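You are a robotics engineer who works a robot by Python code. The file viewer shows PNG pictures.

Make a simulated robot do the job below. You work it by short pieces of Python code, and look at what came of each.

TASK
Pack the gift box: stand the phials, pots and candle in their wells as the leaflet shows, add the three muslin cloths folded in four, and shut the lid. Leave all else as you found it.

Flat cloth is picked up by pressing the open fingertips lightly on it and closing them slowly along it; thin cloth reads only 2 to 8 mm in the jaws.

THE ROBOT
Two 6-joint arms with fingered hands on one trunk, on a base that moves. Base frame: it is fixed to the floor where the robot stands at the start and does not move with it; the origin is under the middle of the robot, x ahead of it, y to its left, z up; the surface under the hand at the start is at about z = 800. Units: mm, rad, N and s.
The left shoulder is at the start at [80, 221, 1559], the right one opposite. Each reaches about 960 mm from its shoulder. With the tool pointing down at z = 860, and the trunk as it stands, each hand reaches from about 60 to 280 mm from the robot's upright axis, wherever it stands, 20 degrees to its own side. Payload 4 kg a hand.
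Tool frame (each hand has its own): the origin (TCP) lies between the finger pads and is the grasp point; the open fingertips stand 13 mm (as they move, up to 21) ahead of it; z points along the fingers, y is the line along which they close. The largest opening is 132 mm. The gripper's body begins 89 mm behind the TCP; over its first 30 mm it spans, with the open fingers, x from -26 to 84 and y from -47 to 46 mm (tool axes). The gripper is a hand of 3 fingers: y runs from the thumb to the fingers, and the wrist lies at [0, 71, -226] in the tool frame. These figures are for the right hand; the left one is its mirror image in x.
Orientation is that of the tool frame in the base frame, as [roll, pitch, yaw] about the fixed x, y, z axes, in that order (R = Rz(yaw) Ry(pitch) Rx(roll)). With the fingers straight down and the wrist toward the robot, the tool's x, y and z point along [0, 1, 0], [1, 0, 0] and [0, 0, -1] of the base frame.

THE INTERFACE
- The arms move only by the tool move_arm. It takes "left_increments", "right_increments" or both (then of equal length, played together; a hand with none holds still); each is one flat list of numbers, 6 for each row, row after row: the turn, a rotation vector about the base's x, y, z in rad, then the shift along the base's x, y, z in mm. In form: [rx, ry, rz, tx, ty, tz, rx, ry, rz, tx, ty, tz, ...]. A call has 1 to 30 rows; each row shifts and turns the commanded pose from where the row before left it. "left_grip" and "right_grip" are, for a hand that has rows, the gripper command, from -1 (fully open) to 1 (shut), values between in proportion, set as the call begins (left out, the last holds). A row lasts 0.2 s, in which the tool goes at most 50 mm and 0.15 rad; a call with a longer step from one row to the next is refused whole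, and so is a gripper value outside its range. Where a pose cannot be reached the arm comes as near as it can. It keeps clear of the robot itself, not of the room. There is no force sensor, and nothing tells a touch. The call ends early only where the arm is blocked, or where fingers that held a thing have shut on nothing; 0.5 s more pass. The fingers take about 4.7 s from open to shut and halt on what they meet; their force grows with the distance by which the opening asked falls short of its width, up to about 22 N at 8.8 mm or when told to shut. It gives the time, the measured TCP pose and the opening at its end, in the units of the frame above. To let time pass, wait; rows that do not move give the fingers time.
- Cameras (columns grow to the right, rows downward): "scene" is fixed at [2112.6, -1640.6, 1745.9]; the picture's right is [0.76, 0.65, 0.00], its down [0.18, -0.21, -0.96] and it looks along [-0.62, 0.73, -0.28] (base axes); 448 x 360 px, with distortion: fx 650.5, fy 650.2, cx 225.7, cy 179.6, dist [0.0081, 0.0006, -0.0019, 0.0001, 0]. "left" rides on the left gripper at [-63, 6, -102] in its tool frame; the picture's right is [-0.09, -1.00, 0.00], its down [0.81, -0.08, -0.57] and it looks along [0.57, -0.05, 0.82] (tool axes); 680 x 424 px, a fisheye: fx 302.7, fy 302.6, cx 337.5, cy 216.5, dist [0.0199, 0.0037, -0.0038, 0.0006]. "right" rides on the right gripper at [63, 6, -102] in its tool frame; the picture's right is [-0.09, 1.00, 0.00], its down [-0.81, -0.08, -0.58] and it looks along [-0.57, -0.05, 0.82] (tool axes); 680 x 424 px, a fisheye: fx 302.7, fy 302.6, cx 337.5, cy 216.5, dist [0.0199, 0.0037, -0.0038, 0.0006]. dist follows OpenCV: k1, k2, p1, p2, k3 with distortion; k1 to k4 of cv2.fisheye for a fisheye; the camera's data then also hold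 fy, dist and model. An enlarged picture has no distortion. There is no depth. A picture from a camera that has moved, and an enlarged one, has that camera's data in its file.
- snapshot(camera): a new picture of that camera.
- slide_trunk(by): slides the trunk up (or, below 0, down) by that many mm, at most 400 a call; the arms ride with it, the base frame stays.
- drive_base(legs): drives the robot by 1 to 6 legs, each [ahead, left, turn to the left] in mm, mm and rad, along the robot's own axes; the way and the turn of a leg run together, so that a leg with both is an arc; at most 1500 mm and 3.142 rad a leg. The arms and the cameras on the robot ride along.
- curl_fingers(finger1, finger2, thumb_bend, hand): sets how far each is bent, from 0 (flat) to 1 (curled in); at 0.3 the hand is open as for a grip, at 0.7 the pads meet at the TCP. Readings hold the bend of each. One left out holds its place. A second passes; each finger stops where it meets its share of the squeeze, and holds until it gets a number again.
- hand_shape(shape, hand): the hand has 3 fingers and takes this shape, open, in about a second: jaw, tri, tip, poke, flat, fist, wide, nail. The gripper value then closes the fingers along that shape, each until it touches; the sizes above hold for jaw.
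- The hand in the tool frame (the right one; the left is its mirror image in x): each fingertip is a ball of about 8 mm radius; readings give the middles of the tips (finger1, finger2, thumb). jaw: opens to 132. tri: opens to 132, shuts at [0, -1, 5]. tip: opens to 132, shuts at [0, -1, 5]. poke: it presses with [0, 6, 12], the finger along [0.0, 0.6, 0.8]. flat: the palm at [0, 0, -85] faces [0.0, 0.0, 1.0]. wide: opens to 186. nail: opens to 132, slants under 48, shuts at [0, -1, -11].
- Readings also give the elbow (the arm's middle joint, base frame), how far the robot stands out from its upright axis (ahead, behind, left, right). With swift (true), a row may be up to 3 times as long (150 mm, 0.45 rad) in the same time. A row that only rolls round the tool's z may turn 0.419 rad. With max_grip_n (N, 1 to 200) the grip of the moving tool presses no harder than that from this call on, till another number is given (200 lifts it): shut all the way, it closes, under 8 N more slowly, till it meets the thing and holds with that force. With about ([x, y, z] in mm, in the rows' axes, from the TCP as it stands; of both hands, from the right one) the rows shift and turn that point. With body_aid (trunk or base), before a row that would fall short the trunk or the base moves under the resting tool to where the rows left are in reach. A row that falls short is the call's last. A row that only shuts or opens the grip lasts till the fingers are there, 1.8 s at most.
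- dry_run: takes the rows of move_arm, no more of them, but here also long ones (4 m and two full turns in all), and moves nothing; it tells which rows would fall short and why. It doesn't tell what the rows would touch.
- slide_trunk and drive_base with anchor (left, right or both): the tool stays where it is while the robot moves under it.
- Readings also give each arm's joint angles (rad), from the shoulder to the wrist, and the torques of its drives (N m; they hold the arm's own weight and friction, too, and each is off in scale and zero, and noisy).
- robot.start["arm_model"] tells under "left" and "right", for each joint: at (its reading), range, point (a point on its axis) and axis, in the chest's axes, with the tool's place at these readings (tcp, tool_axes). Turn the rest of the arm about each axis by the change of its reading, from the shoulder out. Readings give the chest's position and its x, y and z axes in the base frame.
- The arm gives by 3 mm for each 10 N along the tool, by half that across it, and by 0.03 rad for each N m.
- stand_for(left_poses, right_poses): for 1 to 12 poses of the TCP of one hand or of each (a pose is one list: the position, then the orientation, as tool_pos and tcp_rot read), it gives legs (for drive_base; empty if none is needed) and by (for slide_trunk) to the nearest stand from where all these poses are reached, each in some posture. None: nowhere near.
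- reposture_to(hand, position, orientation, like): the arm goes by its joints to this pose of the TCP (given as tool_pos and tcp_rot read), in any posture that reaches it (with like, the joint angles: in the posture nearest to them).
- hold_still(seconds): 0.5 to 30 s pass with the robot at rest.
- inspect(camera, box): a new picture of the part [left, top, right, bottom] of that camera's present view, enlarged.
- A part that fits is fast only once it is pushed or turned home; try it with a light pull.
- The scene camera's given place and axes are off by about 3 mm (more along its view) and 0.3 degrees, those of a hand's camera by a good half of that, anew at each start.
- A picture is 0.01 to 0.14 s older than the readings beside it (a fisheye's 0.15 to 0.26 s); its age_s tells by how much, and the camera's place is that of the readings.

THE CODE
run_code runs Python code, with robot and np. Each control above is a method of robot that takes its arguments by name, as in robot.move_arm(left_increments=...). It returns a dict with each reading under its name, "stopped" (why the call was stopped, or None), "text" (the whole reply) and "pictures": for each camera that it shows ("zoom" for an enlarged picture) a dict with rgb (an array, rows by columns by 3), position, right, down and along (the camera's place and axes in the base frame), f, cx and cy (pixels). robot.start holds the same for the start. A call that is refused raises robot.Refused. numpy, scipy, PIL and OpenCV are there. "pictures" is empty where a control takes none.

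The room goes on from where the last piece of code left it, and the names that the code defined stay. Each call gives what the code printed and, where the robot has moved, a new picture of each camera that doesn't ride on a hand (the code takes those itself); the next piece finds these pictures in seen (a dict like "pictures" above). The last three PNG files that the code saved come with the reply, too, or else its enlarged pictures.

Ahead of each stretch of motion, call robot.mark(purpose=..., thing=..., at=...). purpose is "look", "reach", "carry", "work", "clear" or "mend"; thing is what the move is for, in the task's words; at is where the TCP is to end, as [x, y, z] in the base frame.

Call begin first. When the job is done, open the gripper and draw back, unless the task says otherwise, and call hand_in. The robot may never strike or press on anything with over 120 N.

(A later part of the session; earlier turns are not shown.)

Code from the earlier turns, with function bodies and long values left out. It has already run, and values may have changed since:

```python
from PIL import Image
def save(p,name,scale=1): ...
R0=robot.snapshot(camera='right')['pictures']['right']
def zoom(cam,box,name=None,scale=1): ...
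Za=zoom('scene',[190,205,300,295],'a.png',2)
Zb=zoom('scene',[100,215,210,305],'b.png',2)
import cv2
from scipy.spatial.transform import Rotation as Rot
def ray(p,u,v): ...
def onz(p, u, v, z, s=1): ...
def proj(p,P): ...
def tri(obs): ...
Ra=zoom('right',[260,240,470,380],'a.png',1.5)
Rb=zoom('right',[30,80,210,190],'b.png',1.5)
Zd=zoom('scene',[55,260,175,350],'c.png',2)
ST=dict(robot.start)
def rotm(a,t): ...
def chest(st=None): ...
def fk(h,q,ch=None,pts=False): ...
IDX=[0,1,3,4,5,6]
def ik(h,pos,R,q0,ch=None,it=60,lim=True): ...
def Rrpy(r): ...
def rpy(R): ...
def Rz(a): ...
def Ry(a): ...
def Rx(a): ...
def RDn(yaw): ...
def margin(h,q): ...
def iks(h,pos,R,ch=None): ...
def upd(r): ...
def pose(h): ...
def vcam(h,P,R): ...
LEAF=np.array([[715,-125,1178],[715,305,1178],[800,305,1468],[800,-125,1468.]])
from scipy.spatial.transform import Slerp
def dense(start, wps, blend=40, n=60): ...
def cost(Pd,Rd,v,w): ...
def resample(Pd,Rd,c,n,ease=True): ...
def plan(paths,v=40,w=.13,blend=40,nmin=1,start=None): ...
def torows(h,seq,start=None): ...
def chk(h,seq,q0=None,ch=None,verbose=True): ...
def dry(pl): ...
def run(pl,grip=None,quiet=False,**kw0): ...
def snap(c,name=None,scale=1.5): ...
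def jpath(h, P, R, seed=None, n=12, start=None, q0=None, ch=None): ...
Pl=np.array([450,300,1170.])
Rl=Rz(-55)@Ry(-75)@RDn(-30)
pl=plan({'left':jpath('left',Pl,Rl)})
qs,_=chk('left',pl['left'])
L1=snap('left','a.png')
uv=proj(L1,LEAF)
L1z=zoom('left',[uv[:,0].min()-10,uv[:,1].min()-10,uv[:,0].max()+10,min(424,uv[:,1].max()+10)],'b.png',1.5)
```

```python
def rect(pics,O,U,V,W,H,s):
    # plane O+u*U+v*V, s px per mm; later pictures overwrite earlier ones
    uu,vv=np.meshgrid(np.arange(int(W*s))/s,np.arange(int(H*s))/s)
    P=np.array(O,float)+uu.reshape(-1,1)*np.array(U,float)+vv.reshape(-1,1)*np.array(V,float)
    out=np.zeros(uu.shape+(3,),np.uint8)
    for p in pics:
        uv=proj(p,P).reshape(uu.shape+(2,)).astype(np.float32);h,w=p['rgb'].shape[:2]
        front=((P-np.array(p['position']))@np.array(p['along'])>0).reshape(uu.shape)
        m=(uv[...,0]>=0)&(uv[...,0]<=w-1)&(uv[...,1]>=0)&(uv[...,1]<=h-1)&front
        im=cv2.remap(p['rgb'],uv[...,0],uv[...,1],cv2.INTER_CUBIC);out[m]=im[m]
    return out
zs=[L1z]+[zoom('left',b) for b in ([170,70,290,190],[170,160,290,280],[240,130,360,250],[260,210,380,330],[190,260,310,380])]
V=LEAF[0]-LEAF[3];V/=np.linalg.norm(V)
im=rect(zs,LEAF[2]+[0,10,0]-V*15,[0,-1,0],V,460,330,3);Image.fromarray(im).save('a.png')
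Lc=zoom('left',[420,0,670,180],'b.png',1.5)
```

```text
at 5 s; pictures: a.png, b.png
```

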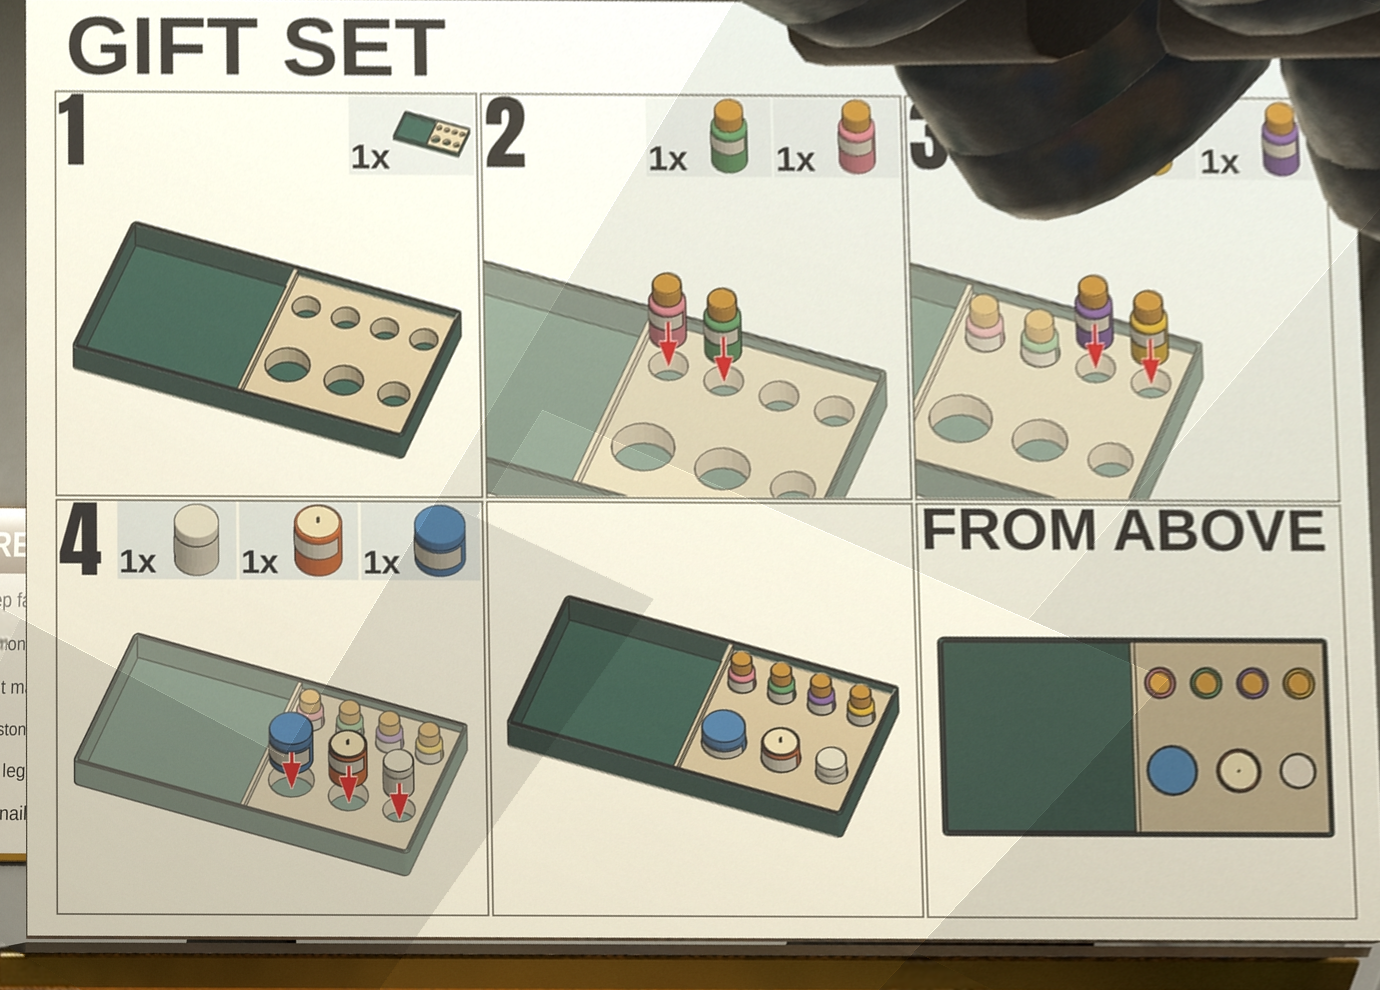

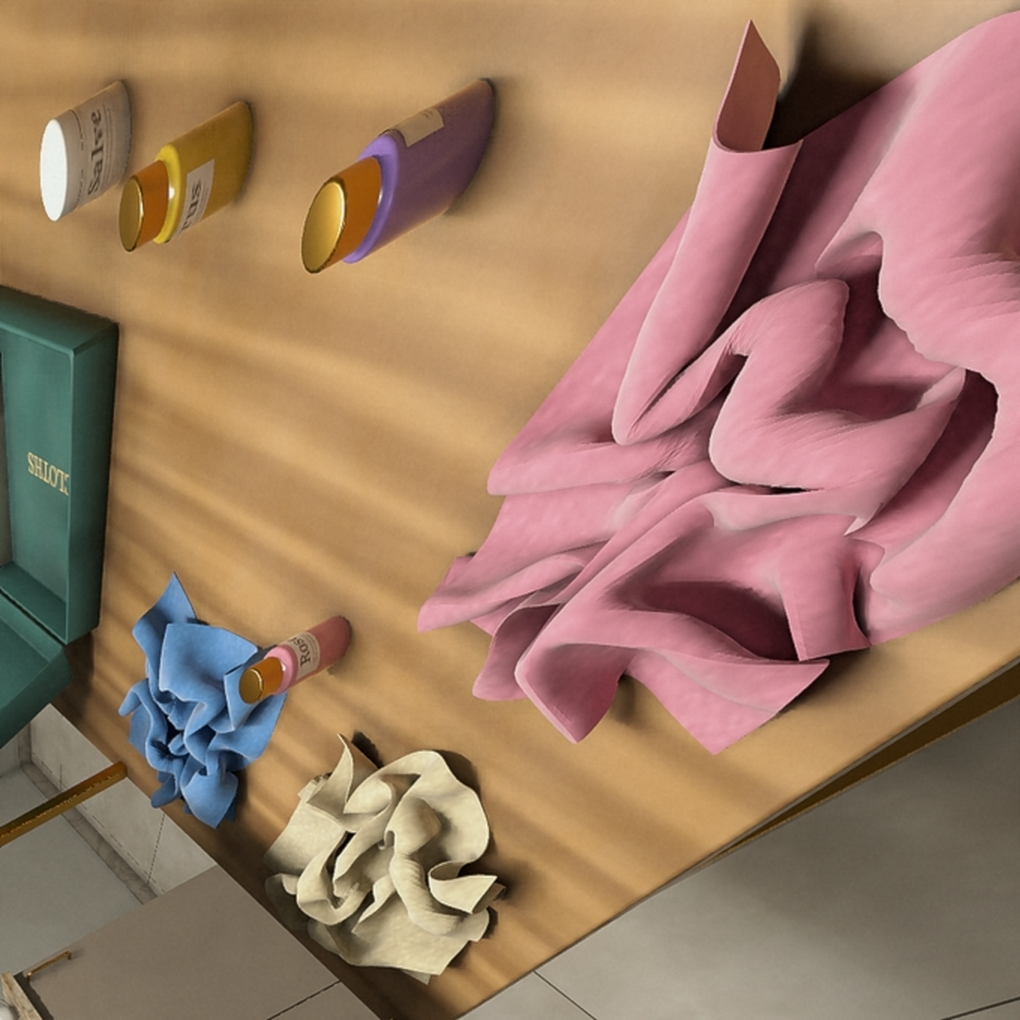

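```python
print('rose',tri([(Lc,253,685,1.5),(Za,252,262,2)]))
print('iris',tri([(Lc,325,226,1.5),(Zb,657,125,2)]))
print('citrus',tri([(Lc,130,213,1.5),(Zb,459,206,2)]))
print('salve',tri([(Lc,53,170,1.5),(Rb,770,582,1.5)]),tri([(Lc,53,170,1.5),(Rb,770,582,1.5),(Zb,278,311,2)]))
print('candle',tri([(Rb,372,597,1.5),(Zb,152,246,2)]))
print('box corner near-left rim',tri([(Lc,75,348,1.5),(R0,326,135,1.5)]),'foot',onz(Lc,118,325,800,1.5))
print('box corner near-right rim',tri([(Ra,212,716,1.5),(Zd,78,279,2)]),onz(Zd,84,364,800,2))
print('box corner far-right rim',tri([(Ra,820,685,1.5),(Zd,370,415,2)]),onz(Zd,374,499,800,2))
print('candle well',tri([(Ra,381,506,1.5),(Zd,335,275,2)]),'salve well',tri([(Ra,399,618,1.5),(Zd,229,321,2)]))
print('lid near-right inner',onz(Zd,452,30,1020,2))
for uv in [(452,30),(516,83),(437,464),(375,418)]:
    d=ray(Zd,uv[0]/2,uv[1]/2);o=Zd['position'];print(uv,o+d*(-545-o[1])/d[1])
print('mint foot',onz(Zd,723,462,800,2),'top',onz(Zd,719,314,868,2))
Rc=zoom('right',[200,30,520,380],'a.png',1.5)
Ld=zoom('left',[520,0,680,100],'b.png',1.5)
```

```text
rose (array([612.08,  90.62, 857.92]), [4.0, 4.0])
iris (array([447.67,  50.19, 859.93]), [3.7, 3.7])
citrus (array([452.83, -87.03, 860.59]), [3.4, 3.4])
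salve (array([ 449.  , -201.95,  841.64]), [0.1, 0.1]) (array([ 450.82, -199.72,  842.4 ]), [2.3, 2.1, 3.8])
candle (array([ 360.4 , -193.19,  849.87]), [2.9, 2.9])
box corner near-left rim (array([ 516.46, -186.71,  831.75]), [0.4, 0.4]) foot [ 514.98 -181.29  800.  ]
box corner near-right rim (array([ 523.46, -547.51,  837.42]), [3.1, 3.1]) [ 532.35 -551.69  800.  ]
box corner far-right rim (array([ 712.01, -547.6 ,  837.37]), [3.2, 3.2]) [ 715.91 -547.79  800.  ]
candle well (array([ 584.58, -461.73,  826.12]), [3.1, 3.1]) salve well (array([ 584.97, -517.83,  826.14]), [2.9, 2.9])
lid near-right inner [ 781.27 -549.95 1020.  ]
(452, 30) [ 775.5  -545.   1016.58]
(516, 83) [ 811.09 -545.   1005.06]
(437, 464) [ 753.07 -545.    826.95]
(375, 418) [ 716.17 -545.    834.34]
mint foot [ 799.39 -437.01  800.  ] top [ 803.34 -440.01  868.  ]
at 5 s; pictures: a.png, b.png
```

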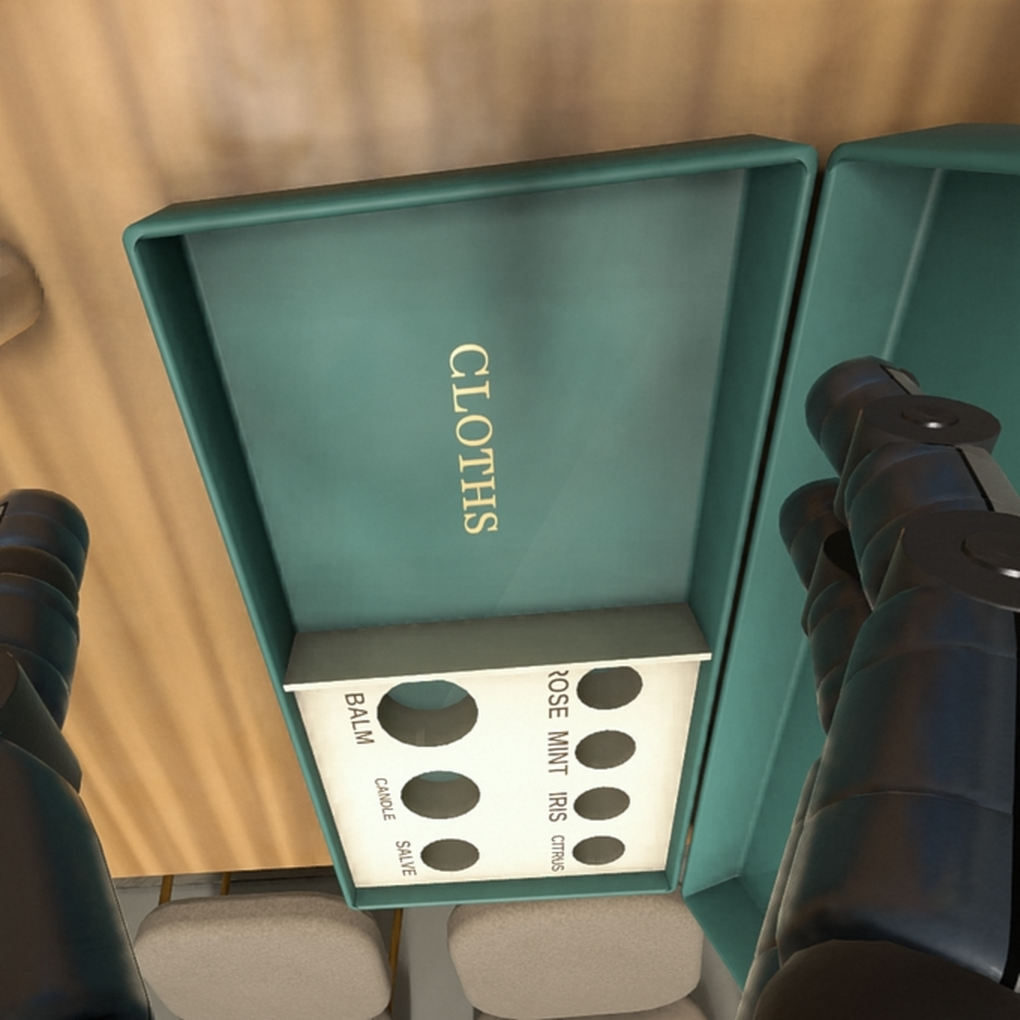

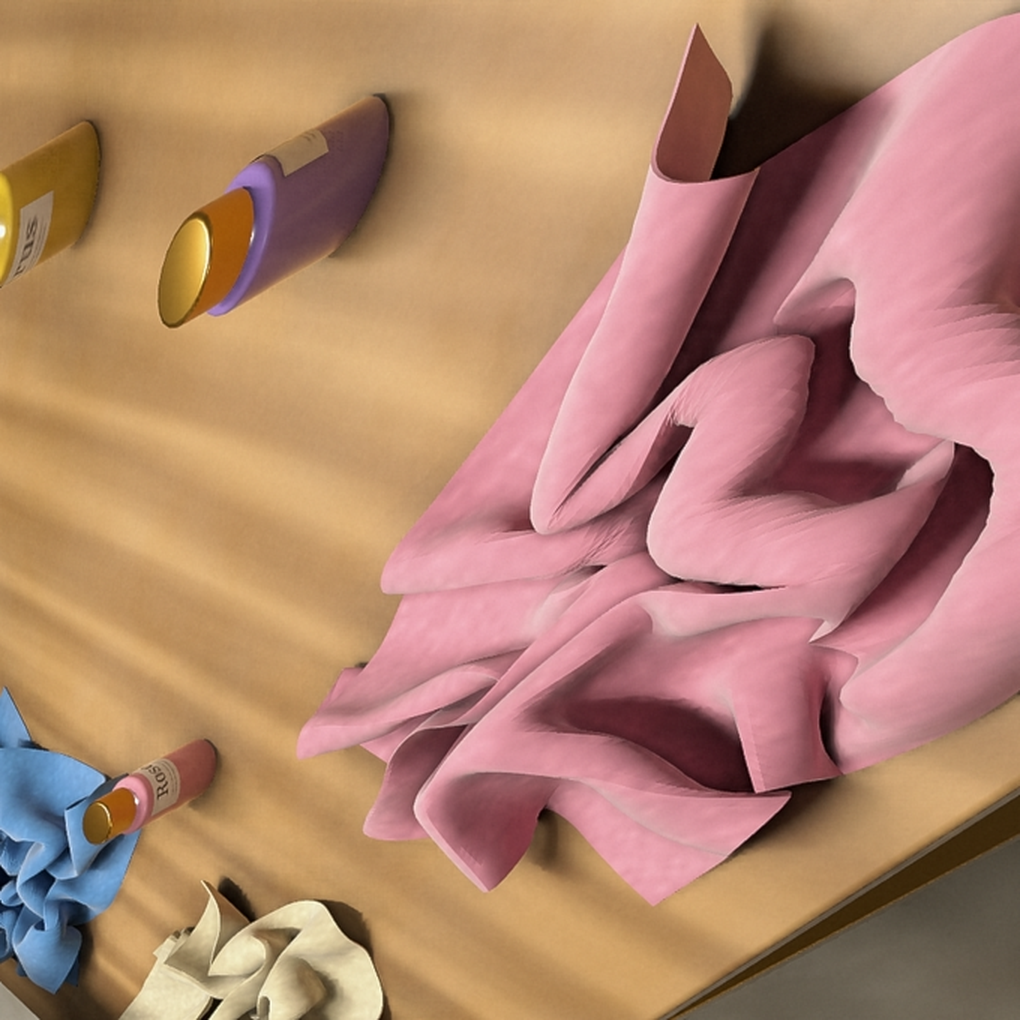

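```python
a=zoom('scene',[0,0,200,200],'a.png',2)
b=zoom('scene',[0,200,200,360],'b.png',2)
print('seats',onz(R0,410,540,450,1.5),onz(R0,590,540,450,1.5))
for P in ([0,0,800],[0,0,1000],[0,0,1300],[0,0,300],[100,0,800],[200,0,800]): print(P,proj(a,P)*2,proj(b,P)*2)
R90=Ry(22)@RDn(-90)
print(robot.stand_for(right_poses=[[795,-437,855]+rpy(R90)])['text'])
```

```text
seats [  233.15 -1268.87   450.  ] [  725.67 -1310.85   450.  ]
[0, 0, 800] [[351.18 798.12]] [[434.35 102.29]]
[0, 0, 1000] [[341.79 636.5 ]] [[422.66 -99.26]]
[0, 0, 1300] [[326.98 381.36]] [[ 404.19 -417.41]]
[0, 0, 300] [[ 373.07 1175.34]] [[461.66 572.68]]
[100, 0, 800] [[406.14 817.06]] [[502.9  125.91]]
[200, 0, 800] [[463.68 836.89]] [[574.65 150.63]]
legs: [[225.0, -150.0, 0.0], [0.0, 0.0, 0.262]]
by: -100.0
at 5 s; pictures: scene, a.png, b.png
```

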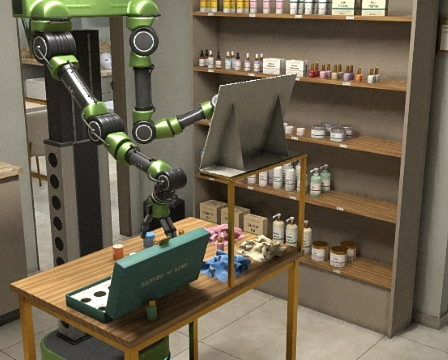

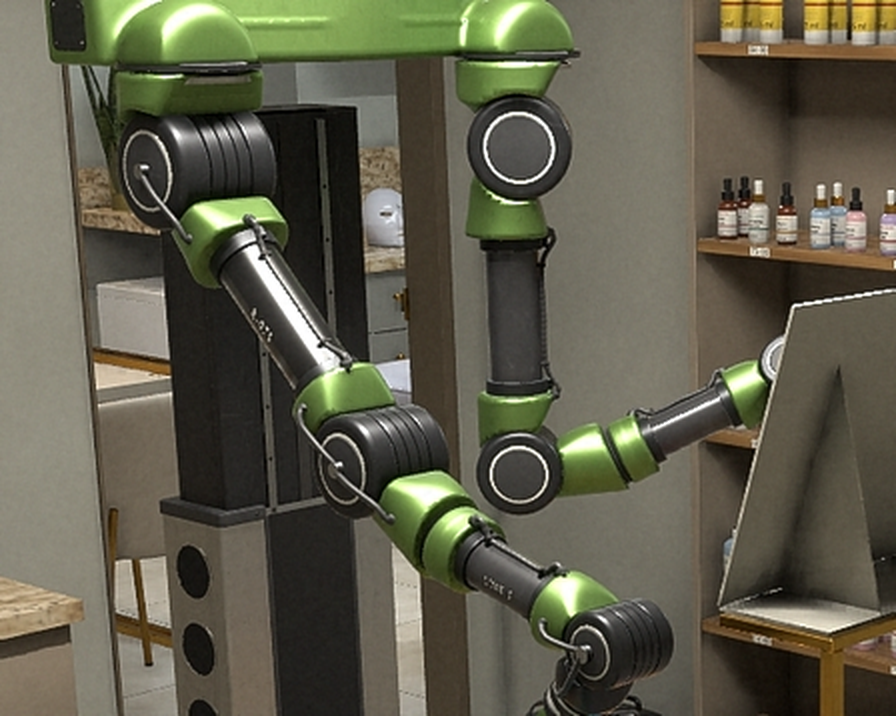

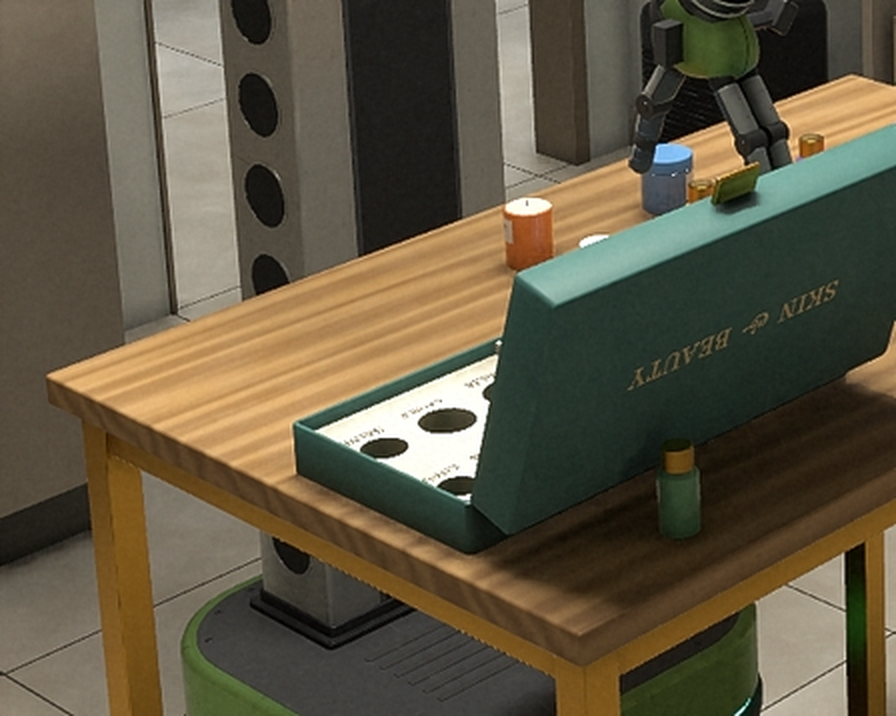

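```python
def ony(p,u,v,y,s=1):
    d=ray(p,(u+.5)/s-.5,(v+.5)/s-.5);o=np.array(p['position']);return o+d*(y-o[1])/d[1]
for w in (100,120,140,160): print(w,ony(b,298,150,-w,2),ony(b,502,150,w,2))
print('table near-right top corner',onz(b,46,376,800,2),'far right',onz(b,583,634,800,2),'near-left',onz(b,852,75,800,2))
print('leg near right',ony(b,105,440,-565,2),ony(b,82,430,-565,2),ony(b,140,470,-535,2))
print('leg near left',ony(b,846,600,270,2),ony(b,884,600,300,2))
print('base top',onz(b,183,640,280,2),onz(b,755,620,280,2))
C0=chest()
def chat(x,y,th,dz):
    R=Rz(th);return np.array([x,y,1559.2+dz])+R@np.array([8,0,0.]),R@C0[1]
def feas(h,P,R,ch):
    s=[q for q in iks(h,P,R,ch) if q[5]<0]
    return s
tests={'mint -90':([795,-437,852],Ry(22)@RDn(-90)),'mint -110':([795,-437,852],Rz(-20)@Ry(24)@RDn(-90)),'mint well':([668,-430,857],Rz(-90)@Ry(22)@RDn(-90)),'rose':([612,88,850],RDn(-90)),'candle':([360,-195,835],RDn(-90))}
for st in [(150,-130,0,-100),(200,-130,0,-100),(200,-130,0,-200),(250,-130,0,-100),(250,-130,0,-150),(200,-130,15,-150)]:
    ch=chat(*st);print(st)
    for k,(P,R) in tests.items(): print('   ',k,[q[IDX].round(2).tolist() for q in feas('right',P,R,ch)])
```

```text
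100 [ -82.64 -100.    760.68] [-26.36 100.   716.61]
120 [ -54.14 -120.    773.47] [-50.94 120.   704.78]
140 [ -25.64 -140.    786.26] [-75.51 140.   692.96]
160 [   2.86 -160.    799.05] [-100.09  160.    681.13]
table near-right top corner [ 255.65 -576.73  800.  ] far right [ 849.31 -567.8   800.  ] near-left [248.62 316.17 800.  ]
leg near right [ 309.8  -565.    759.91] [ 278.98 -565.    758.32] [ 304.78 -535.    721.84]
leg near left [272.52 270.   253.37] [297.26 300.   249.5 ]
base top [-133.26 -237.32  280.  ] [263.86 149.52 280.  ]
(150, -130, 0, -100)
    mint -90 []
    mint -110 []
    mint well [[0.42, 0.05, 1.57, 0.62, -1.12, 2.73]]
    rose [[-0.77, 0.43, 1.08, 0.56, -1.05, 2.18]]
    candle [[-0.59, -0.61, 2.09, 0.63, -1.13, 1.99]]
(200, -130, 0, -100)
    mint -90 []
    mint -110 []
    mint well [[0.48, -0.07, 1.71, 0.64, -1.17, 2.69]]
    rose [[-0.84, 0.32, 1.25, 0.51, -1.07, 2.28]]
    candle [[-0.84, -0.71, 2.13, 0.56, -0.94, 2.18]]
(200, -130, 0, -200)
    mint -90 []
    mint -110 [[0.31, 0.66, 0.94, 0.76, -1.88, 1.9]]
    mint well [[0.48, -0.05, 1.97, 0.59, -1.41, 2.86]]
    rose [[-0.84, 0.32, 1.53, 0.46, -1.32, 2.42]]
    candle [[-0.84, -0.75, 2.44, 0.49, -1.17, 2.34]]
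(250, -130, 0, -100)
    mint -90 [[0.28, 0.6, 0.76, 0.6, -1.87, 1.46]]
    mint -110 [[0.34, 0.54, 0.84, 0.72, -1.74, 1.73]]
    mint well [[0.55, -0.19, 1.82, 0.67, -1.21, 2.62]]
    rose [[-0.92, 0.22, 1.38, 0.46, -1.06, 2.38]]
    candle [[-1.26, -0.78, 2.15, 0.3, -0.72, 2.67]]
(250, -130, 0, -150)
    mint -90 []
    mint -110 [[0.34, 0.5, 1.06, 0.74, -1.87, 1.85]]
    mint well [[0.55, -0.19, 1.96, 0.64, -1.32, 2.72]]
    rose [[-0.92, 0.22, 1.53, 0.43, -1.19, 2.45]]
    candle [[-1.26, -0.82, 2.31, 0.27, -0.83, 2.72]]
(200, -130, 15, -150)
    mint -90 []
    mint -110 [[0.65, 0.52, 1.02, 0.73, -1.9, 1.8]]
    mint well [[0.9, -0.15, 1.93, 0.67, -1.38, 2.65]]
    rose [[-0.63, 0.15, 1.62, 0.44, -1.23, 2.43]]
    candle [[-0.93, -0.91, 2.33, 0.34, -0.79, 2.6]]
at 5 s; pictures: none, as the robot has not moved
```

```python
a=zoom('scene',[120,150,210,250],None)
im=cv2.resize(a['rgb'],None,fx=2.5,fy=2.5,interpolation=cv2.INTER_CUBIC)
P,R=pose('right');_,_,Pj,Aj=fk('right',ST['right_joint angles'],pts=True)
pts=[P+R@np.array(t) for t in ([0,0,0],[0,0,-89],[0,0,-138],[0,71,-226],[63,6,-102],[0,-75,4])]+[Pj[6],Pj[5],Pj[4]]
for uv in proj(a,np.array(pts)): cv2.circle(im,tuple(((uv+.5)*2.5).astype(int).tolist()),4,(255,0,0),-1)
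Image.fromarray(im).save('a.png');print('mm/px',(P-a['position'])@a['along']/a['f']/2.5)
def top(pics,x0,x1,y0,y1,z,s,name=None,grid=50):
    # view from above: ahead (+x) is up, left (+y) is left
    im=rect(pics,[x1,y1,z],[0,-1,0],[-1,0,0],y1-y0,x1-x0,s)
    if name:
        g=im.copy()
        for x in range(int(np.ceil(x0/grid)*grid),int(x1)+1,grid):
            v=int((x1-x)*s);cv2.putText(g,str(x),(2,v-2),0,.45,(255,255,0),1)
            for y in range(int(np.ceil(y0/grid)*grid),int(y1)+1,grid):
                u=int((y1-y)*s);cv2.drawMarker(g,(u,v),(0,255,255),cv2.MARKER_CROSS,7,1)
        for y in range(int(np.ceil(y0/grid)*grid),int(y1)+1,grid): cv2.putText(g,str(y),(int((y1-y)*s)+2,12),0,.45,(255,255,0),1)
        Image.fromarray(g).save(name)
    return im
im=top([Rc,Ra],500,730,-570,-340,823,4,'b.png')
def wells(p,z):
    im=top([p],500,730,-570,-340,z,4);g=im.min(2)
    m=((g<150)&(im.sum(2)>0)).astype(np.uint8);m=cv2.morphologyEx(m,cv2.MORPH_OPEN,np.ones((15,15),np.uint8))
    out=[]
    for c in cv2.findContours(m,cv2.RETR_LIST,cv2.CHAIN_APPROX_NONE)[0]:
        if 5000<cv2.contourArea(c)<50000:
            (u,v),(a1,a2),an=cv2.fitEllipse(c);out.append((round(730-v/4,1),round(-340-u/4,1),round(a1/4,1),round(a2/4,1)))
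    return sorted(out)
for w in wells(Ra,823): print(w)
```

```text
mm/px 0.37825132503220266
(581.3, -407.0, 47.1, 48.5)
(581.9, -470.8, 41.6, 42.1)
(582.4, -527.6, 33.5, 33.9)
(666.9, -397.0, 28.8, 30.3)
(667.3, -441.3, 29.6, 29.9)
(667.7, -486.0, 29.5, 29.9)
(668.1, -530.6, 29.5, 29.9)
at 5 s; pictures: a.png, b.png
```

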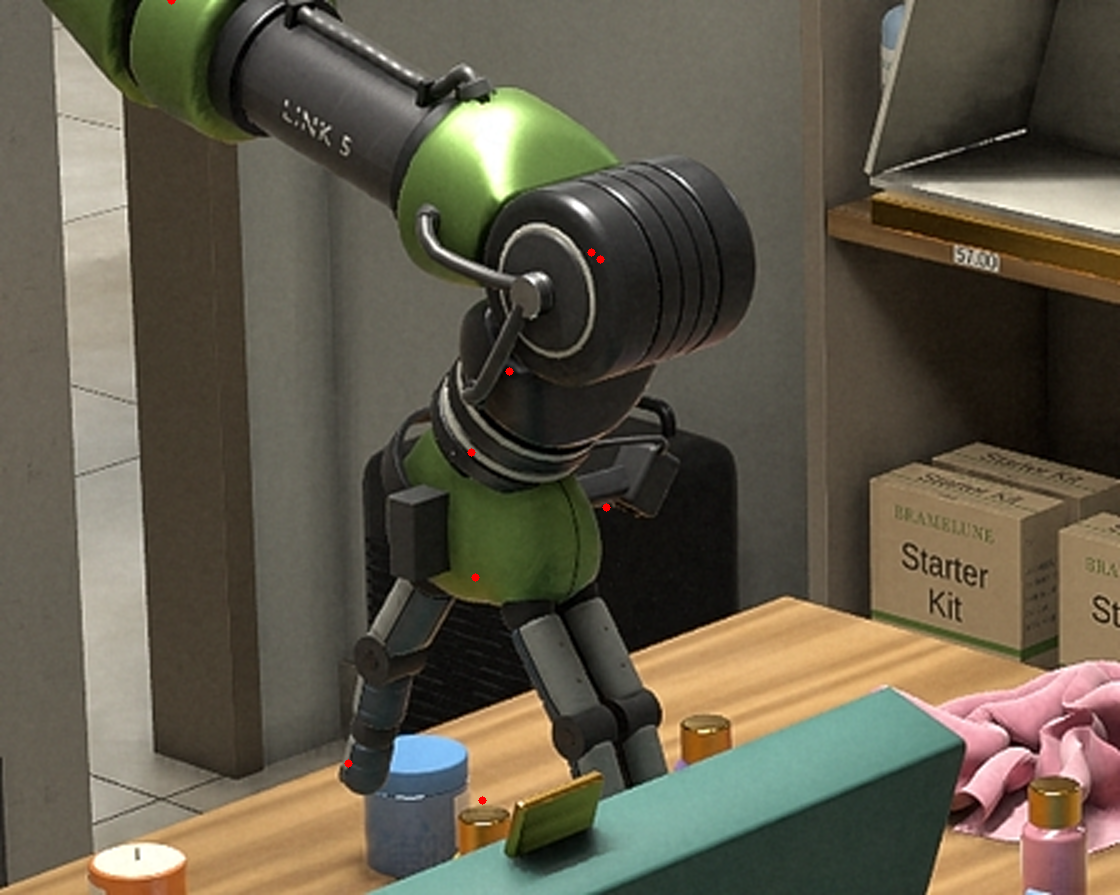

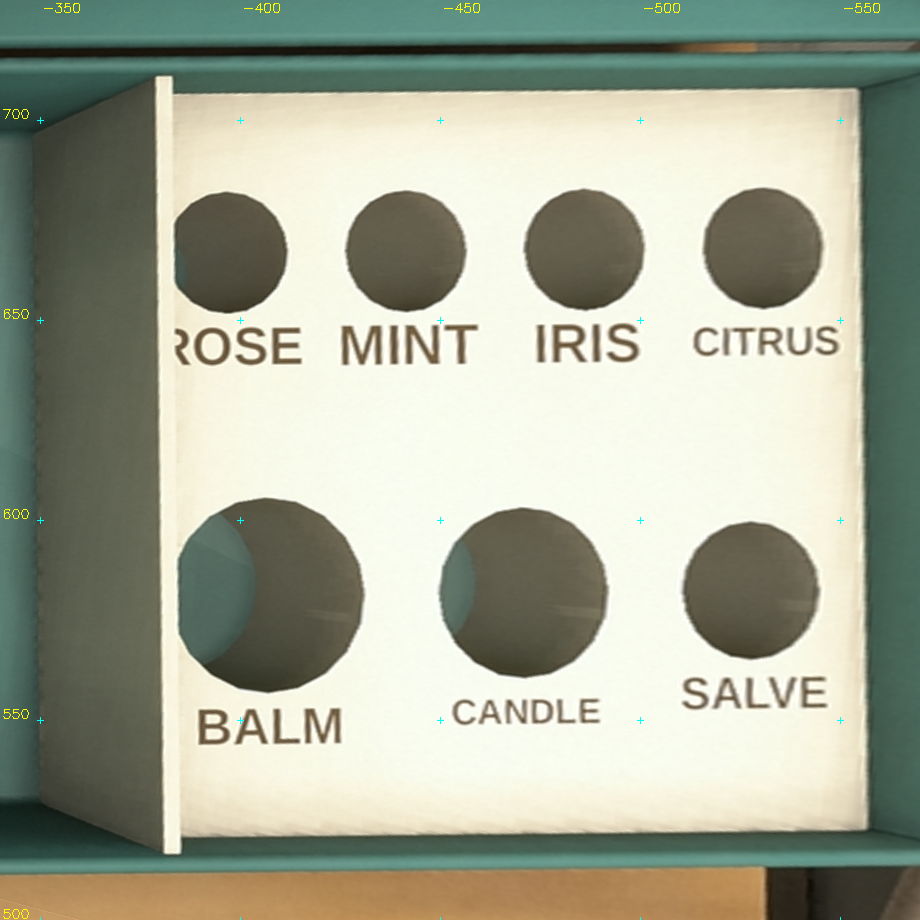

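```python
def obox(lo,hi): lo=np.array(lo,float);hi=np.array(hi,float);return((lo+hi)/2,np.eye(3),(hi-lo)/2)
HINGE=np.array([713,-371,834.]);LIDL=192;LIDT=39
def lidboxes(ang):
    a=np.radians(ang);u=np.array([-np.cos(a),0,np.sin(a)]);n=np.array([np.sin(a),0,np.cos(a)]);R=np.stack([u,[0,1,0],n],1)
    def bx(u0,u1,y0,y1,n0,n1): return(HINGE+u*(u0+u1)/2+np.array([0,(y0+y1)/2,0])+n*(n0+n1)/2,R,np.array([(u1-u0)/2,(y1-y0)/2,(n1-n0)/2]))
    return {'lid top':bx(0,LIDL,-189,189,LIDT-4,LIDT),'lid front':bx(LIDL-4,LIDL,-189,189,0,LIDT),'lid r':bx(0,LIDL,-189,-185,0,LIDT),'lid l':bx(0,LIDL,185,189,0,LIDT),'lid back':bx(0,4,-189,189,0,LIDT),'tab':bx(LIDL,LIDL+22,-22,22,14,22)}
ENV={'table':obox([240,-577,770],[850,320,800]),'shelf':obox([708,-130,1160],[852,308,1182]),'post1':obox([825,-128,800],[850,-103,1170]),'post2':obox([822,285,800],[850,312,1170]),
 'leaflet':(np.array([757,88,1323.]),Ry(16.5),np.array([6,220,155.])),
 'box f':obox([517,-560,800],[523,-183,834]),'box b':obox([707,-560,800],[713,-183,834]),'box l':obox([517,-189,800],[713,-183,834]),'box r':obox([517,-560,800],[713,-554,834]),'insert':obox([517,-560,800],[713,-372,824])}
ENV.update(lidboxes(108))
def seg(a,b,r0,r1=None,n=5):
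    a=np.array(a,float);b=np.array(b,float);r1=r0 if r1 is None else r1
    return [np.r_[a+(b-a)*t,r0+(r1-r0)*t] for t in np.linspace(0,1,n)]
def handsph(h,op):
    s=1 if h=='right' else -1;ty=op/2+8;tz=5+8*(1-((ty-41)/33)**2);ky=40+(ty-8)*.42;S=[]
    for x,sg in((12,1),(-12,1),(0,-1)):
        S+=seg([x,sg*ty,tz],[x,sg*ky,-33],8,13)+seg([x,sg*ky,-33],[x,sg*30,-85],14,13)
    for y in(-20,0,20): S+=seg([0,y,-108],[0,y,-130],28,28,2)
    S+=[np.array([-s*18,-30,-112,14.])]+seg([0,5,-148],[0,60,-212],36,38)+seg([s*30,5,-122],[s*68,5,-120],16,24,3)+[np.array([s*68,22,-118,18.]),np.array([s*68,-12,-118,18.])]
    return np.array(S)
def armsph(h,q,op,ch=None,pose_=None):
    p,R,P,A=fk(h,q,ch,True)
    if pose_ is not None: P=P+(pose_[0]-p);p,R=pose_
    H=handsph(h,op).copy();H[:,:3]=H[:,:3]@R.T+p
    S=seg(P[5]-A[5]*25,P[5]+A[5]*25,46,46,3)+seg(P[4],P[5],42,36,8)+seg(P[3]-A[3]*30,P[3]+A[3]*30,55,55,3)+seg(P[3],P[4],48,45,3)+seg(P[1],P[3],50,45,9)
    return np.vstack([H,np.array(S)])
def envdist(S,env=None,skip=()):
    out={}
    for k,(c,R,hs) in (env or ENV).items():
        if k in skip: continue
        d=np.abs((S[:,:3]-c)@R)-hs;dd=np.linalg.norm(np.maximum(d,0),axis=1)+np.minimum(d.max(1),0)-S[:,3];i=dd.argmin();out[k]=(round(float(dd[i]),1),int(i))
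    return out
def near(S,n=3,**k): return sorted(envdist(S,**k).items(),key=lambda t:t[1][0])[:n]
res=[]
for st in [(x,y,0,dz) for x in(200,230,255) for y in(-130,-190) for dz in(-100,-150,-200)]:
    ch=chat(*st)
    for az in(0,-15,-30,-45):
        for t in(24,28,32,36):
            R=Rz(az)@Ry(t)@RDn(-90);P=np.array([795,-437,836.])-R[:,2]*11
            q,ep,er=ik('right',P,R,[.34,.5,0,1,.74,-1.8,1.8],ch,it=30)
            if ep>1 or er>.01 or q[3]<.4: continue
            nn=near(armsph('right',q,48,ch),1,skip=('table',))[0]
            res.append((nn[1][0],nn,st,az,t,round(margin('right',q),2),q[IDX].round(2)))
res.sort(key=lambda t:-t[0])
for r_ in res[:25]: print(r_[1:])
```

```text
(('lid top', (18.5, 10)), (255, -190, 0, -150), 0, 36, 0.1, array([ 0.16,  0.78,  0.47,  0.64, -1.9 ,  1.65]))
(('lid top', (18.3, 10)), (230, -130, 0, -150), 0, 28, 0.12, array([ 0.26,  0.8 ,  0.49,  0.59, -1.88,  1.51]))
(('lid top', (18.3, 10)), (255, -130, 0, -150), 0, 32, 0.05, array([ 0.26,  0.74,  0.57,  0.59, -1.96,  1.56]))
(('lid top', (18.3, 10)), (255, -190, 0, -100), 0, 28, 0.22, array([ 0.17,  0.68,  0.56,  0.63, -1.79,  1.55]))
(('lid front', (17.8, 53)), (200, -130, 0, -200), 0, 28, 0.08, array([ 0.25,  0.9 ,  0.46,  0.61, -1.93,  1.55]))
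(('lid top', (17.0, 15)), (200, -190, 0, -150), 0, 24, 0.21, array([ 0.16,  0.79,  0.52,  0.64, -1.79,  1.56]))
(('lid top', (17.0, 15)), (230, -130, 0, -150), 0, 24, 0.08, array([ 0.26,  0.69,  0.72,  0.61, -1.93,  1.53]))
(('lid top', (17.0, 15)), (230, -190, 0, -100), 0, 24, 0.29, array([ 0.16,  0.73,  0.49,  0.63, -1.72,  1.49]))
(('lid top', (17.0, 15)), (255, -130, 0, -100), 0, 24, 0.17, array([ 0.28,  0.65,  0.64,  0.59, -1.83,  1.44]))
(('lid top', (17.0, 15)), (255, -190, 0, -100), 0, 24, 0.19, array([ 0.17,  0.58,  0.76,  0.64, -1.82,  1.56]))
(('lid front', (15.5, 53)), (230, -190, 0, -150), 0, 28, 0.12, array([ 0.16,  0.71,  0.66,  0.65, -1.89,  1.63]))
(('lid front', (12.2, 53)), (230, -190, 0, -150), 0, 24, 0.1, array([ 0.16,  0.63,  0.83,  0.67, -1.91,  1.64]))
(('lid top', (11.0, 10)), (255, -130, 0, -150), -15, 36, 0.16, array([ 0.32,  0.78,  0.48,  0.69, -1.85,  1.73]))
(('lid top', (10.6, 15)), (255, -190, 0, -100), -15, 32, 0.32, array([ 0.22,  0.69,  0.51,  0.72, -1.69,  1.72]))
(('lid front', (10.4, 53)), (230, -190, 0, -150), -15, 32, 0.22, array([ 0.21,  0.71,  0.63,  0.75, -1.79,  1.83]))
(('lid front', (9.4, 53)), (255, -190, 0, -150), 0, 32, 0.05, array([ 0.16,  0.67,  0.71,  0.66, -1.95,  1.68]))
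(('lid front', (9.3, 53)), (255, -130, 0, -150), 0, 28, 0.01, array([ 0.27,  0.65,  0.77,  0.61, -1.99,  1.57]))
(('lid front', (8.6, 53)), (200, -130, 0, -200), 0, 24, 0.03, array([ 0.25,  0.78,  0.7 ,  0.64, -1.98,  1.58]))
(('lid top', (7.5, 15)), (200, -190, 0, -150), -15, 28, 0.31, array([ 0.2 ,  0.8 ,  0.49,  0.73, -1.69,  1.75]))
(('lid top', (7.5, 15)), (230, -130, 0, -150), -15, 28, 0.18, array([ 0.31,  0.7 ,  0.67,  0.7 , -1.83,  1.73]))
(('lid top', (7.5, 15)), (230, -190, 0, -100), -15, 28, 0.39, array([ 0.21,  0.74,  0.44,  0.72, -1.62,  1.67]))
(('lid top', (7.5, 15)), (255, -130, 0, -100), -15, 28, 0.28, array([ 0.32,  0.68,  0.57,  0.68, -1.73,  1.63]))
(('lid top', (7.5, 15)), (255, -190, 0, -100), -15, 28, 0.28, array([ 0.22,  0.58,  0.73,  0.73, -1.72,  1.75]))
(('lid front', (7.2, 53)), (255, -130, 0, -150), 0, 24, 0.0, array([ 0.28,  0.58,  0.91,  0.63, -2.  ,  1.57]))
(('lid front', (6.2, 53)), (200, -190, 0, -200), 0, 28, 0.07, array([ 0.15,  0.8 ,  0.64,  0.67, -1.94,  1.68]))
at 5 s; pictures: none, as the robot has not moved
```

```python
def clear(h,seq,op=None,ch=None,q0=None,skip=(),other=None,env=None):
    qs,bad=chk(h,seq,q0,ch);op=ST[h+'_opening'] if op is None else op
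    best={};SS=[]
    for i,(q,ps) in enumerate(zip(qs,seq)):
        S=armsph(h,q,op,ch,ps);SS.append(S)
        for k,(d,j) in envdist(S,env,skip).items():
            if k not in best or d<best[k][0]: best[k]=(d,'row%d'%i,'s%d'%j)
    print('   clearance',sorted(best.items(),key=lambda t:t[1][0])[:4])
    return qs,SS
def armdist(A,B): return (np.linalg.norm(A[:,None,:3]-B[None,:,:3],axis=2)-A[:,None,3]-B[None,:,3]).min()
def clear2(pl,op=None,**k):
    SS={}
    for h in('left','right'):
        if h in pl: SS[h]=clear(h,pl[h],op,**k)[1]
        else: SS[h]=[armsph(h,ST[h+'_joint angles'],ST[h+'_opening'],None,pose(h))]*len(next(iter(pl.values())))
    print('   between arms %.0f'%min(armdist(a,b) for a,b in zip(SS['left'],SS['right'])))
def G(op): return float(np.clip(1-op/66,-1,1))
PL=np.array([490,390,1010.]);RL=RDn(150)
PR=np.array([575,45,965.]);RR=RDn(-105)
pl=plan({'left':jpath('left',PL,RL),'right':[([560,-190,965],RDn(-25)),(PR,RR)]},blend=80)
clear2(pl)
for h,(P,R) in (('left',(PL,RL)),('right',(PR,RR))):
    q=chk(h,pl[h],verbose=False)[0][-1]
    for st in [(0,0,0,-55),(0,0,0,-110),(80,-55,0,-110),(160,-110,0,-110),(240,-165,0,-110)]:
        q,ep,er=ik(h,P,R,q,chat(*st));print(h,st,q[IDX],round(ep,1),near(armsph(h,q,100,chat(*st)),1))
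dry(pl)
```

```text
Traceback (most recent call last):
  File "code17", line 21, in <module>
    pl=plan({'left':jpath('left',PL,RL),'right':[([560,-190,965],RDn(-25)),(PR,RR)]},blend=80)
                    ~~~~~^^^^^^^^^^^^^^
  File "code9", line 7, in jpath
    assert ep<2 and er<.02,(ep,er,qb)
           ^^^^^^^^^^^^^^^
AssertionError: (101.40240099395089, 1.113810175218601, array([ 0.51,  0.21,  0.  ,  1.65,  0.59, -1.47, -3.  ]))
at 5 s; pictures: none, as the robot has not moved
```

```python
SEED={'left':[.3,.1,0,1.4,-.6,-1.3,2.2],'right':[0,.1,0,1.4,.6,-1.3,2.2]}
PL=np.array([490,390,1010.]);RL=RDn(150)
PR=np.array([575,45,965.]);RR=RDn(-105)
pl=plan({'left':jpath('left',PL,RL,SEED['left']),'right':[([560,-190,965],RDn(-25)),(PR,RR)]},blend=80,w=.145)
clear2(pl)
print(np.array([p for p,r in pl['left']])[::3].round())
for h,(P,R) in (('left',(PL,RL)),('right',(PR,RR))):
    q=chk(h,pl[h],verbose=False)[0][-1]
    for st in [(0,0,0,-55),(0,0,0,-110),(80,-55,0,-110),(160,-110,0,-110),(240,-165,0,-110)]:
        q,ep,er=ik(h,P,R,q,chat(*st));print(h,st,q[IDX],round(ep,1),near(armsph(h,q,100,chat(*st)),1))
dry(pl)
```

```text
left rows 28 min margin 0.33 max joint step 0.15 bad [] q_end [ 0.53  0.07  1.75  0.6  -1.45  2.13]
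   clearance [('shelf', (166.0, 'row8', 's10')), ('leaflet', (166.5, 'row8', 's10')), ('table', (199.6, 'row27', 's20')), ('post2', (262.9, 'row27', 's25'))]
right rows 28 min margin 0.00 max joint step 0.10 bad [(1, 10, 0.04), (2, 19, 0.08), (3, 25, 0.11), (4, 30, 0.13), (5, 30, 0.13), (6, 26, 0.11)] q_end [-0.39  0.38  1.2   0.59 -1.18  2.11]
   clearance [('leaflet', (30.0, 'row0', 's47')), ('shelf', (31.9, 'row0', 's47')), ('lid l', (68.0, 'row0', 's0')), ('box f', (97.3, 'row0', 's20'))]
   between arms 224
[[ 455.  303. 1173.]
 [ 495.  327. 1178.]
 [ 528.  359. 1173.]
 [ 549.  394. 1156.]
 [ 556.  425. 1130.]
 [ 551.  447. 1099.]
 [ 536.  453. 1067.]
 [ 517.  443. 1039.]
 [ 500.  419. 1019.]
 [ 490.  390. 1010.]]
left (0, 0, 0, -55) [ 0.54  0.09  1.88  0.59 -1.59  2.21] 0.0 [('shelf', (186.1, 31))]
left (0, 0, 0, -110) [ 0.54  0.15  1.99  0.6  -1.72  2.3 ] 0.0 [('shelf', (186.1, 31))]
left (80, -55, 0, -110) [ 0.77  0.07  2.08  0.7  -1.85  2.15] 0.0 [('shelf', (186.1, 31))]
left (160, -110, 0, -110) [ 1.04  0.06  2.1   0.79 -2.    1.98] 0.0 [('shelf', (186.1, 31))]
left (240, -165, 0, -110) [ 1.3   0.11  2.04  0.84 -2.01  1.81] 33.1 [('shelf', (182.3, 31))]
right (0, 0, 0, -55) [-0.4   0.37  1.38  0.55 -1.31  2.21] 0.0 [('shelf', (77.6, 44))]
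right (0, 0, 0, -110) [-0.4   0.39  1.51  0.54 -1.44  2.28] 0.0 [('shelf', (77.6, 44))]
right (80, -55, 0, -110) [-0.57  0.27  1.68  0.45 -1.41  2.46] 0.0 [('shelf', (77.6, 44))]
right (160, -110, 0, -110) [-0.78  0.2   1.78  0.34 -1.37  2.65] 0.0 [('shelf', (77.6, 44))]
right (240, -165, 0, -110) [-1.    0.18  1.81  0.2  -1.32  2.85] 0.0 [('shelf', (77.6, 44))]
right hand would fall short: row 2, 3, 4, 5, 6 (row 2: joint 5 at its end (1 is at the shoulder); short by 8.0 mm and 0.052 rad; another posture of the arm reaches the last pose; with body_aid the robot looks for a place from which the rows are in reach)
left fingertips at the last pose, as now bent (base frame): [[432.0, 437.0, 1005.0], [420.0, 416.0, 1005.0], [555.0, 352.0, 1006.0]]
right fingertips at the last pose, as now bent (base frame): [[566.0, -30.0, 961.0], [543.0, -24.0, 961.0], [593.0, 117.0, 962.0]]
at 5 s; pictures: scene
```

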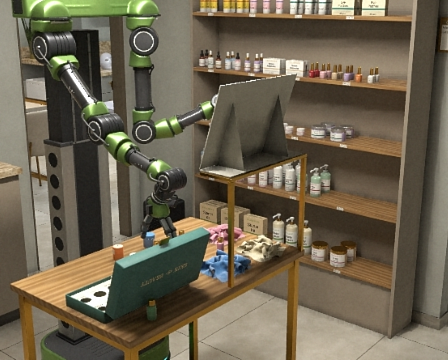

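```python
PL=np.array([530,380,950.]);RL=RDn(165)
PR=np.array([590,55,945.]);RR=RDn(-85)
pl=plan({'left':jpath('left',PL,RL,SEED['left']),'right':jpath('right',PR,RR,SEED['right'])},w=.145)
clear2(pl)
print(np.array([p for p,r in pl['right']])[::3].round())
for st in [(0,0,0,-55),(0,0,0,-110),(80,-55,0,-110),(160,-110,0,-110),(240,-165,0,-110)]:
    S={}
    for h,(P,R) in (('left',(PL,RL)),('right',(PR,RR))):
        q,ep,er=ik(h,P,R,SEED[h],chat(*st));S[h]=armsph(h,q,100,chat(*st));print(h,st,q[IDX],round(ep,1),near(S[h],1))
    print('  between',armdist(S['left'],S['right']))
dry(pl)
```

```text
left rows 30 min margin 0.33 max joint step 0.15 bad [] q_end [ 0.43  0.11  1.53  0.48 -1.11  2.35]
   clearance [('table', (142.6, 'row29', 's20')), ('shelf', (155.1, 'row8', 's10')), ('leaflet', (155.9, 'row8', 's10')), ('post2', (217.9, 'row29', 's20'))]
right rows 30 min margin 0.04 max joint step 0.06 bad [] q_end [-0.38  0.53  0.89  0.7  -1.28  1.7 ]
   clearance [('leaflet', (2.8, 'row7', 's47')), ('shelf', (3.8, 'row7', 's47')), ('lid l', (32.8, 'row8', 's0')), ('lid top', (67.2, 'row8', 's0'))]
   between arms 212
[[ 603. -218.  942.]
 [ 617. -196.  937.]
 [ 628. -173.  934.]
 [ 636. -148.  932.]
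 [ 639. -122.  932.]
 [ 639.  -94.  932.]
 [ 634.  -65.  933.]
 [ 626.  -33.  935.]
 [ 614.    0.  937.]
 [ 598.   36.  942.]]
left (0, 0, 0, -55) [ 0.44  0.1   1.69  0.45 -1.26  2.42] 0.0 [('table', (138.2, 20))]
right (0, 0, 0, -55) [-0.38  0.49  1.13  0.67 -1.42  1.83] 0.0 [('shelf', (58.0, 49))]
  between 220.52866772078568
left (0, 0, 0, -110) [ 0.44  0.13  1.82  0.43 -1.4   2.49] 0.0 [('table', (138.2, 20))]
right (0, 0, 0, -110) [-0.38  0.49  1.29  0.66 -1.55  1.93] 0.0 [('shelf', (55.6, 49))]
  between 220.5286766086867
left (80, -55, 0, -110) [ 0.66  0.03  1.94  0.54 -1.52  2.32] 0.0 [('table', (138.2, 20))]
right (80, -55, 0, -110) [-0.54  0.36  1.49  0.62 -1.51  2.1 ] 0.0 [('shelf', (51.9, 49))]
  between 220.52916523565352
left (160, -110, 0, -110) [ 0.92 -0.01  1.99  0.64 -1.65  2.12] 0.0 [('table', (138.2, 20))]
right (160, -110, 0, -110) [-0.73  0.27  1.62  0.55 -1.45  2.27] 0.0 [('shelf', (48.5, 49))]
  between 214.26224382097132
left (240, -165, 0, -110) [ 1.19  0.01  1.97  0.71 -1.8   1.93] 0.0 [('table', (138.2, 20))]
right (240, -165, 0, -110) [-0.94  0.24  1.67  0.45 -1.37  2.45] 0.0 [('shelf', (45.5, 49))]
  between 135.03712551870007
every row is in reach
left fingertips at the last pose, as now bent (base frame): [[462.0, 411.0, 945.0], [455.0, 387.0, 945.0], [602.0, 360.0, 946.0]]
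right fingertips at the last pose, as now bent (base frame): [[607.0, -18.0, 941.0], [583.0, -20.0, 941.0], [582.0, 130.0, 942.0]]
at 5 s; pictures: scene
```

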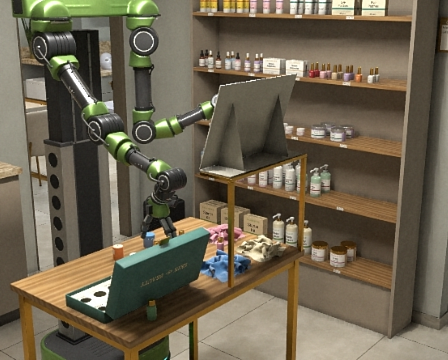

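```python
wr=[([585,-215,935],Ry(-6)@RDn(-22)),([572,-150,935],RDn(-55)),(PR,RR)]
pr=plan({'right':wr},w=.145,nmin=30,blend=60)
pl={'left':plan({'left':jpath('left',PL,RL,SEED['left'])},w=.145)['left'],'right':pr['right']}
print(len(pl['left']),len(pl['right']));clear2(pl);dry(pl)
```

```text
30 30
left rows 30 min margin 0.33 max joint step 0.15 bad [] q_end [ 0.43  0.11  1.53  0.48 -1.11  2.35]
   clearance [('table', (142.6, 'row29', 's20')), ('shelf', (155.1, 'row8', 's10')), ('leaflet', (155.9, 'row8', 's10')), ('post2', (217.9, 'row29', 's20'))]
right rows 30 min margin 0.00 max joint step 0.07 bad [] q_end [-0.38  0.53  0.89  0.7  -1.28  1.7 ]
   clearance [('leaflet', (31.5, 'row0', 's47')), ('shelf', (33.3, 'row0', 's47')), ('lid l', (66.1, 'row0', 's0')), ('box f', (82.2, 'row6', 's20'))]
   between arms 212
right hand would fall short: row 4 (row 4: joint 5 at its end (1 is at the shoulder); short by 4.0 mm and 0.052 rad; another posture of the arm reaches the last pose; with body_aid the robot looks for a place from which the rows are in reach)
left fingertips at the last pose, as now bent (base frame): [[462.0, 411.0, 945.0], [455.0, 387.0, 945.0], [602.0, 360.0, 946.0]]
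right fingertips at the last pose, as now bent (base frame): [[607.0, -18.0, 942.0], [583.0, -20.0, 942.0], [582.0, 130.0, 943.0]]
at 5 s; pictures: scene
```

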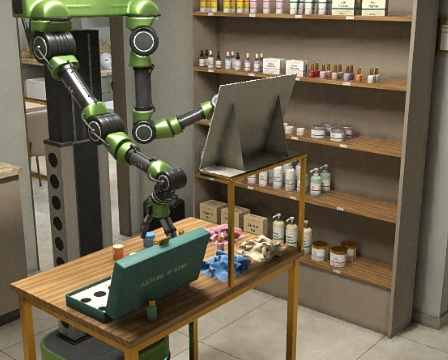

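```python
wr=[([592,-215,935],Ry(-11)@RDn(-18)),([572,-150,935],Ry(-5)@RDn(-55)),(PR,RR)]
pl['right']=plan({'right':wr},w=.145,nmin=30,blend=60)['right']
clear2(pl)
def isok(pl):
    t=robot.dry_run(**{h+'_increments':torows(h,pl[h])[:30].ravel().tolist() for h in pl})['text']
    if 'every row is in reach' not in t: print(t);return False
    return True
if isok(pl):
    robot.mark(purpose='reach',thing='rose phial',at=PR.tolist())
    run(pl,grip={'right':G(50)})
    print(ST['right_fingertips'])
    L2=snap('left','a.png');R2=snap('right','b.png')
```

```text
left rows 30 min margin 0.33 max joint step 0.15 bad [] q_end [ 0.43  0.11  1.53  0.48 -1.11  2.35]
   clearance [('table', (142.6, 'row29', 's20')), ('shelf', (155.1, 'row8', 's10')), ('leaflet', (155.9, 'row8', 's10')), ('post2', (217.9, 'row29', 's20'))]
right rows 30 min margin 0.01 max joint step 0.09 bad [] q_end [-0.38  0.53  0.89  0.7  -1.28  1.7 ]
   clearance [('leaflet', (32.1, 'row0', 's47')), ('shelf', (33.9, 'row0', 's47')), ('lid l', (65.8, 'row0', 's0')), ('box f', (75.6, 'row6', 's20'))]
   between arms 212
left t 12.1 at [529.9 380.2 949.7] err [-0.1  0.2 -0.3] rot err 0.005 open 131.9 q [ 0.44  0.1   1.54  0.48 -1.12  2.34]
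right t 12.1 at [588.7  54.6 946.1] err [-1.3 -0.4  1.1] rot err 0.008 open 50.4 q [-0.38  0.51  0.95  0.69 -1.3   1.72]
[[11.7, 32.9, 5.5], [-12.5, 32.7, 5.1], [-0.1, -33.5, 3.9]]
at 12 s; pictures: scene, a.png, b.png
```

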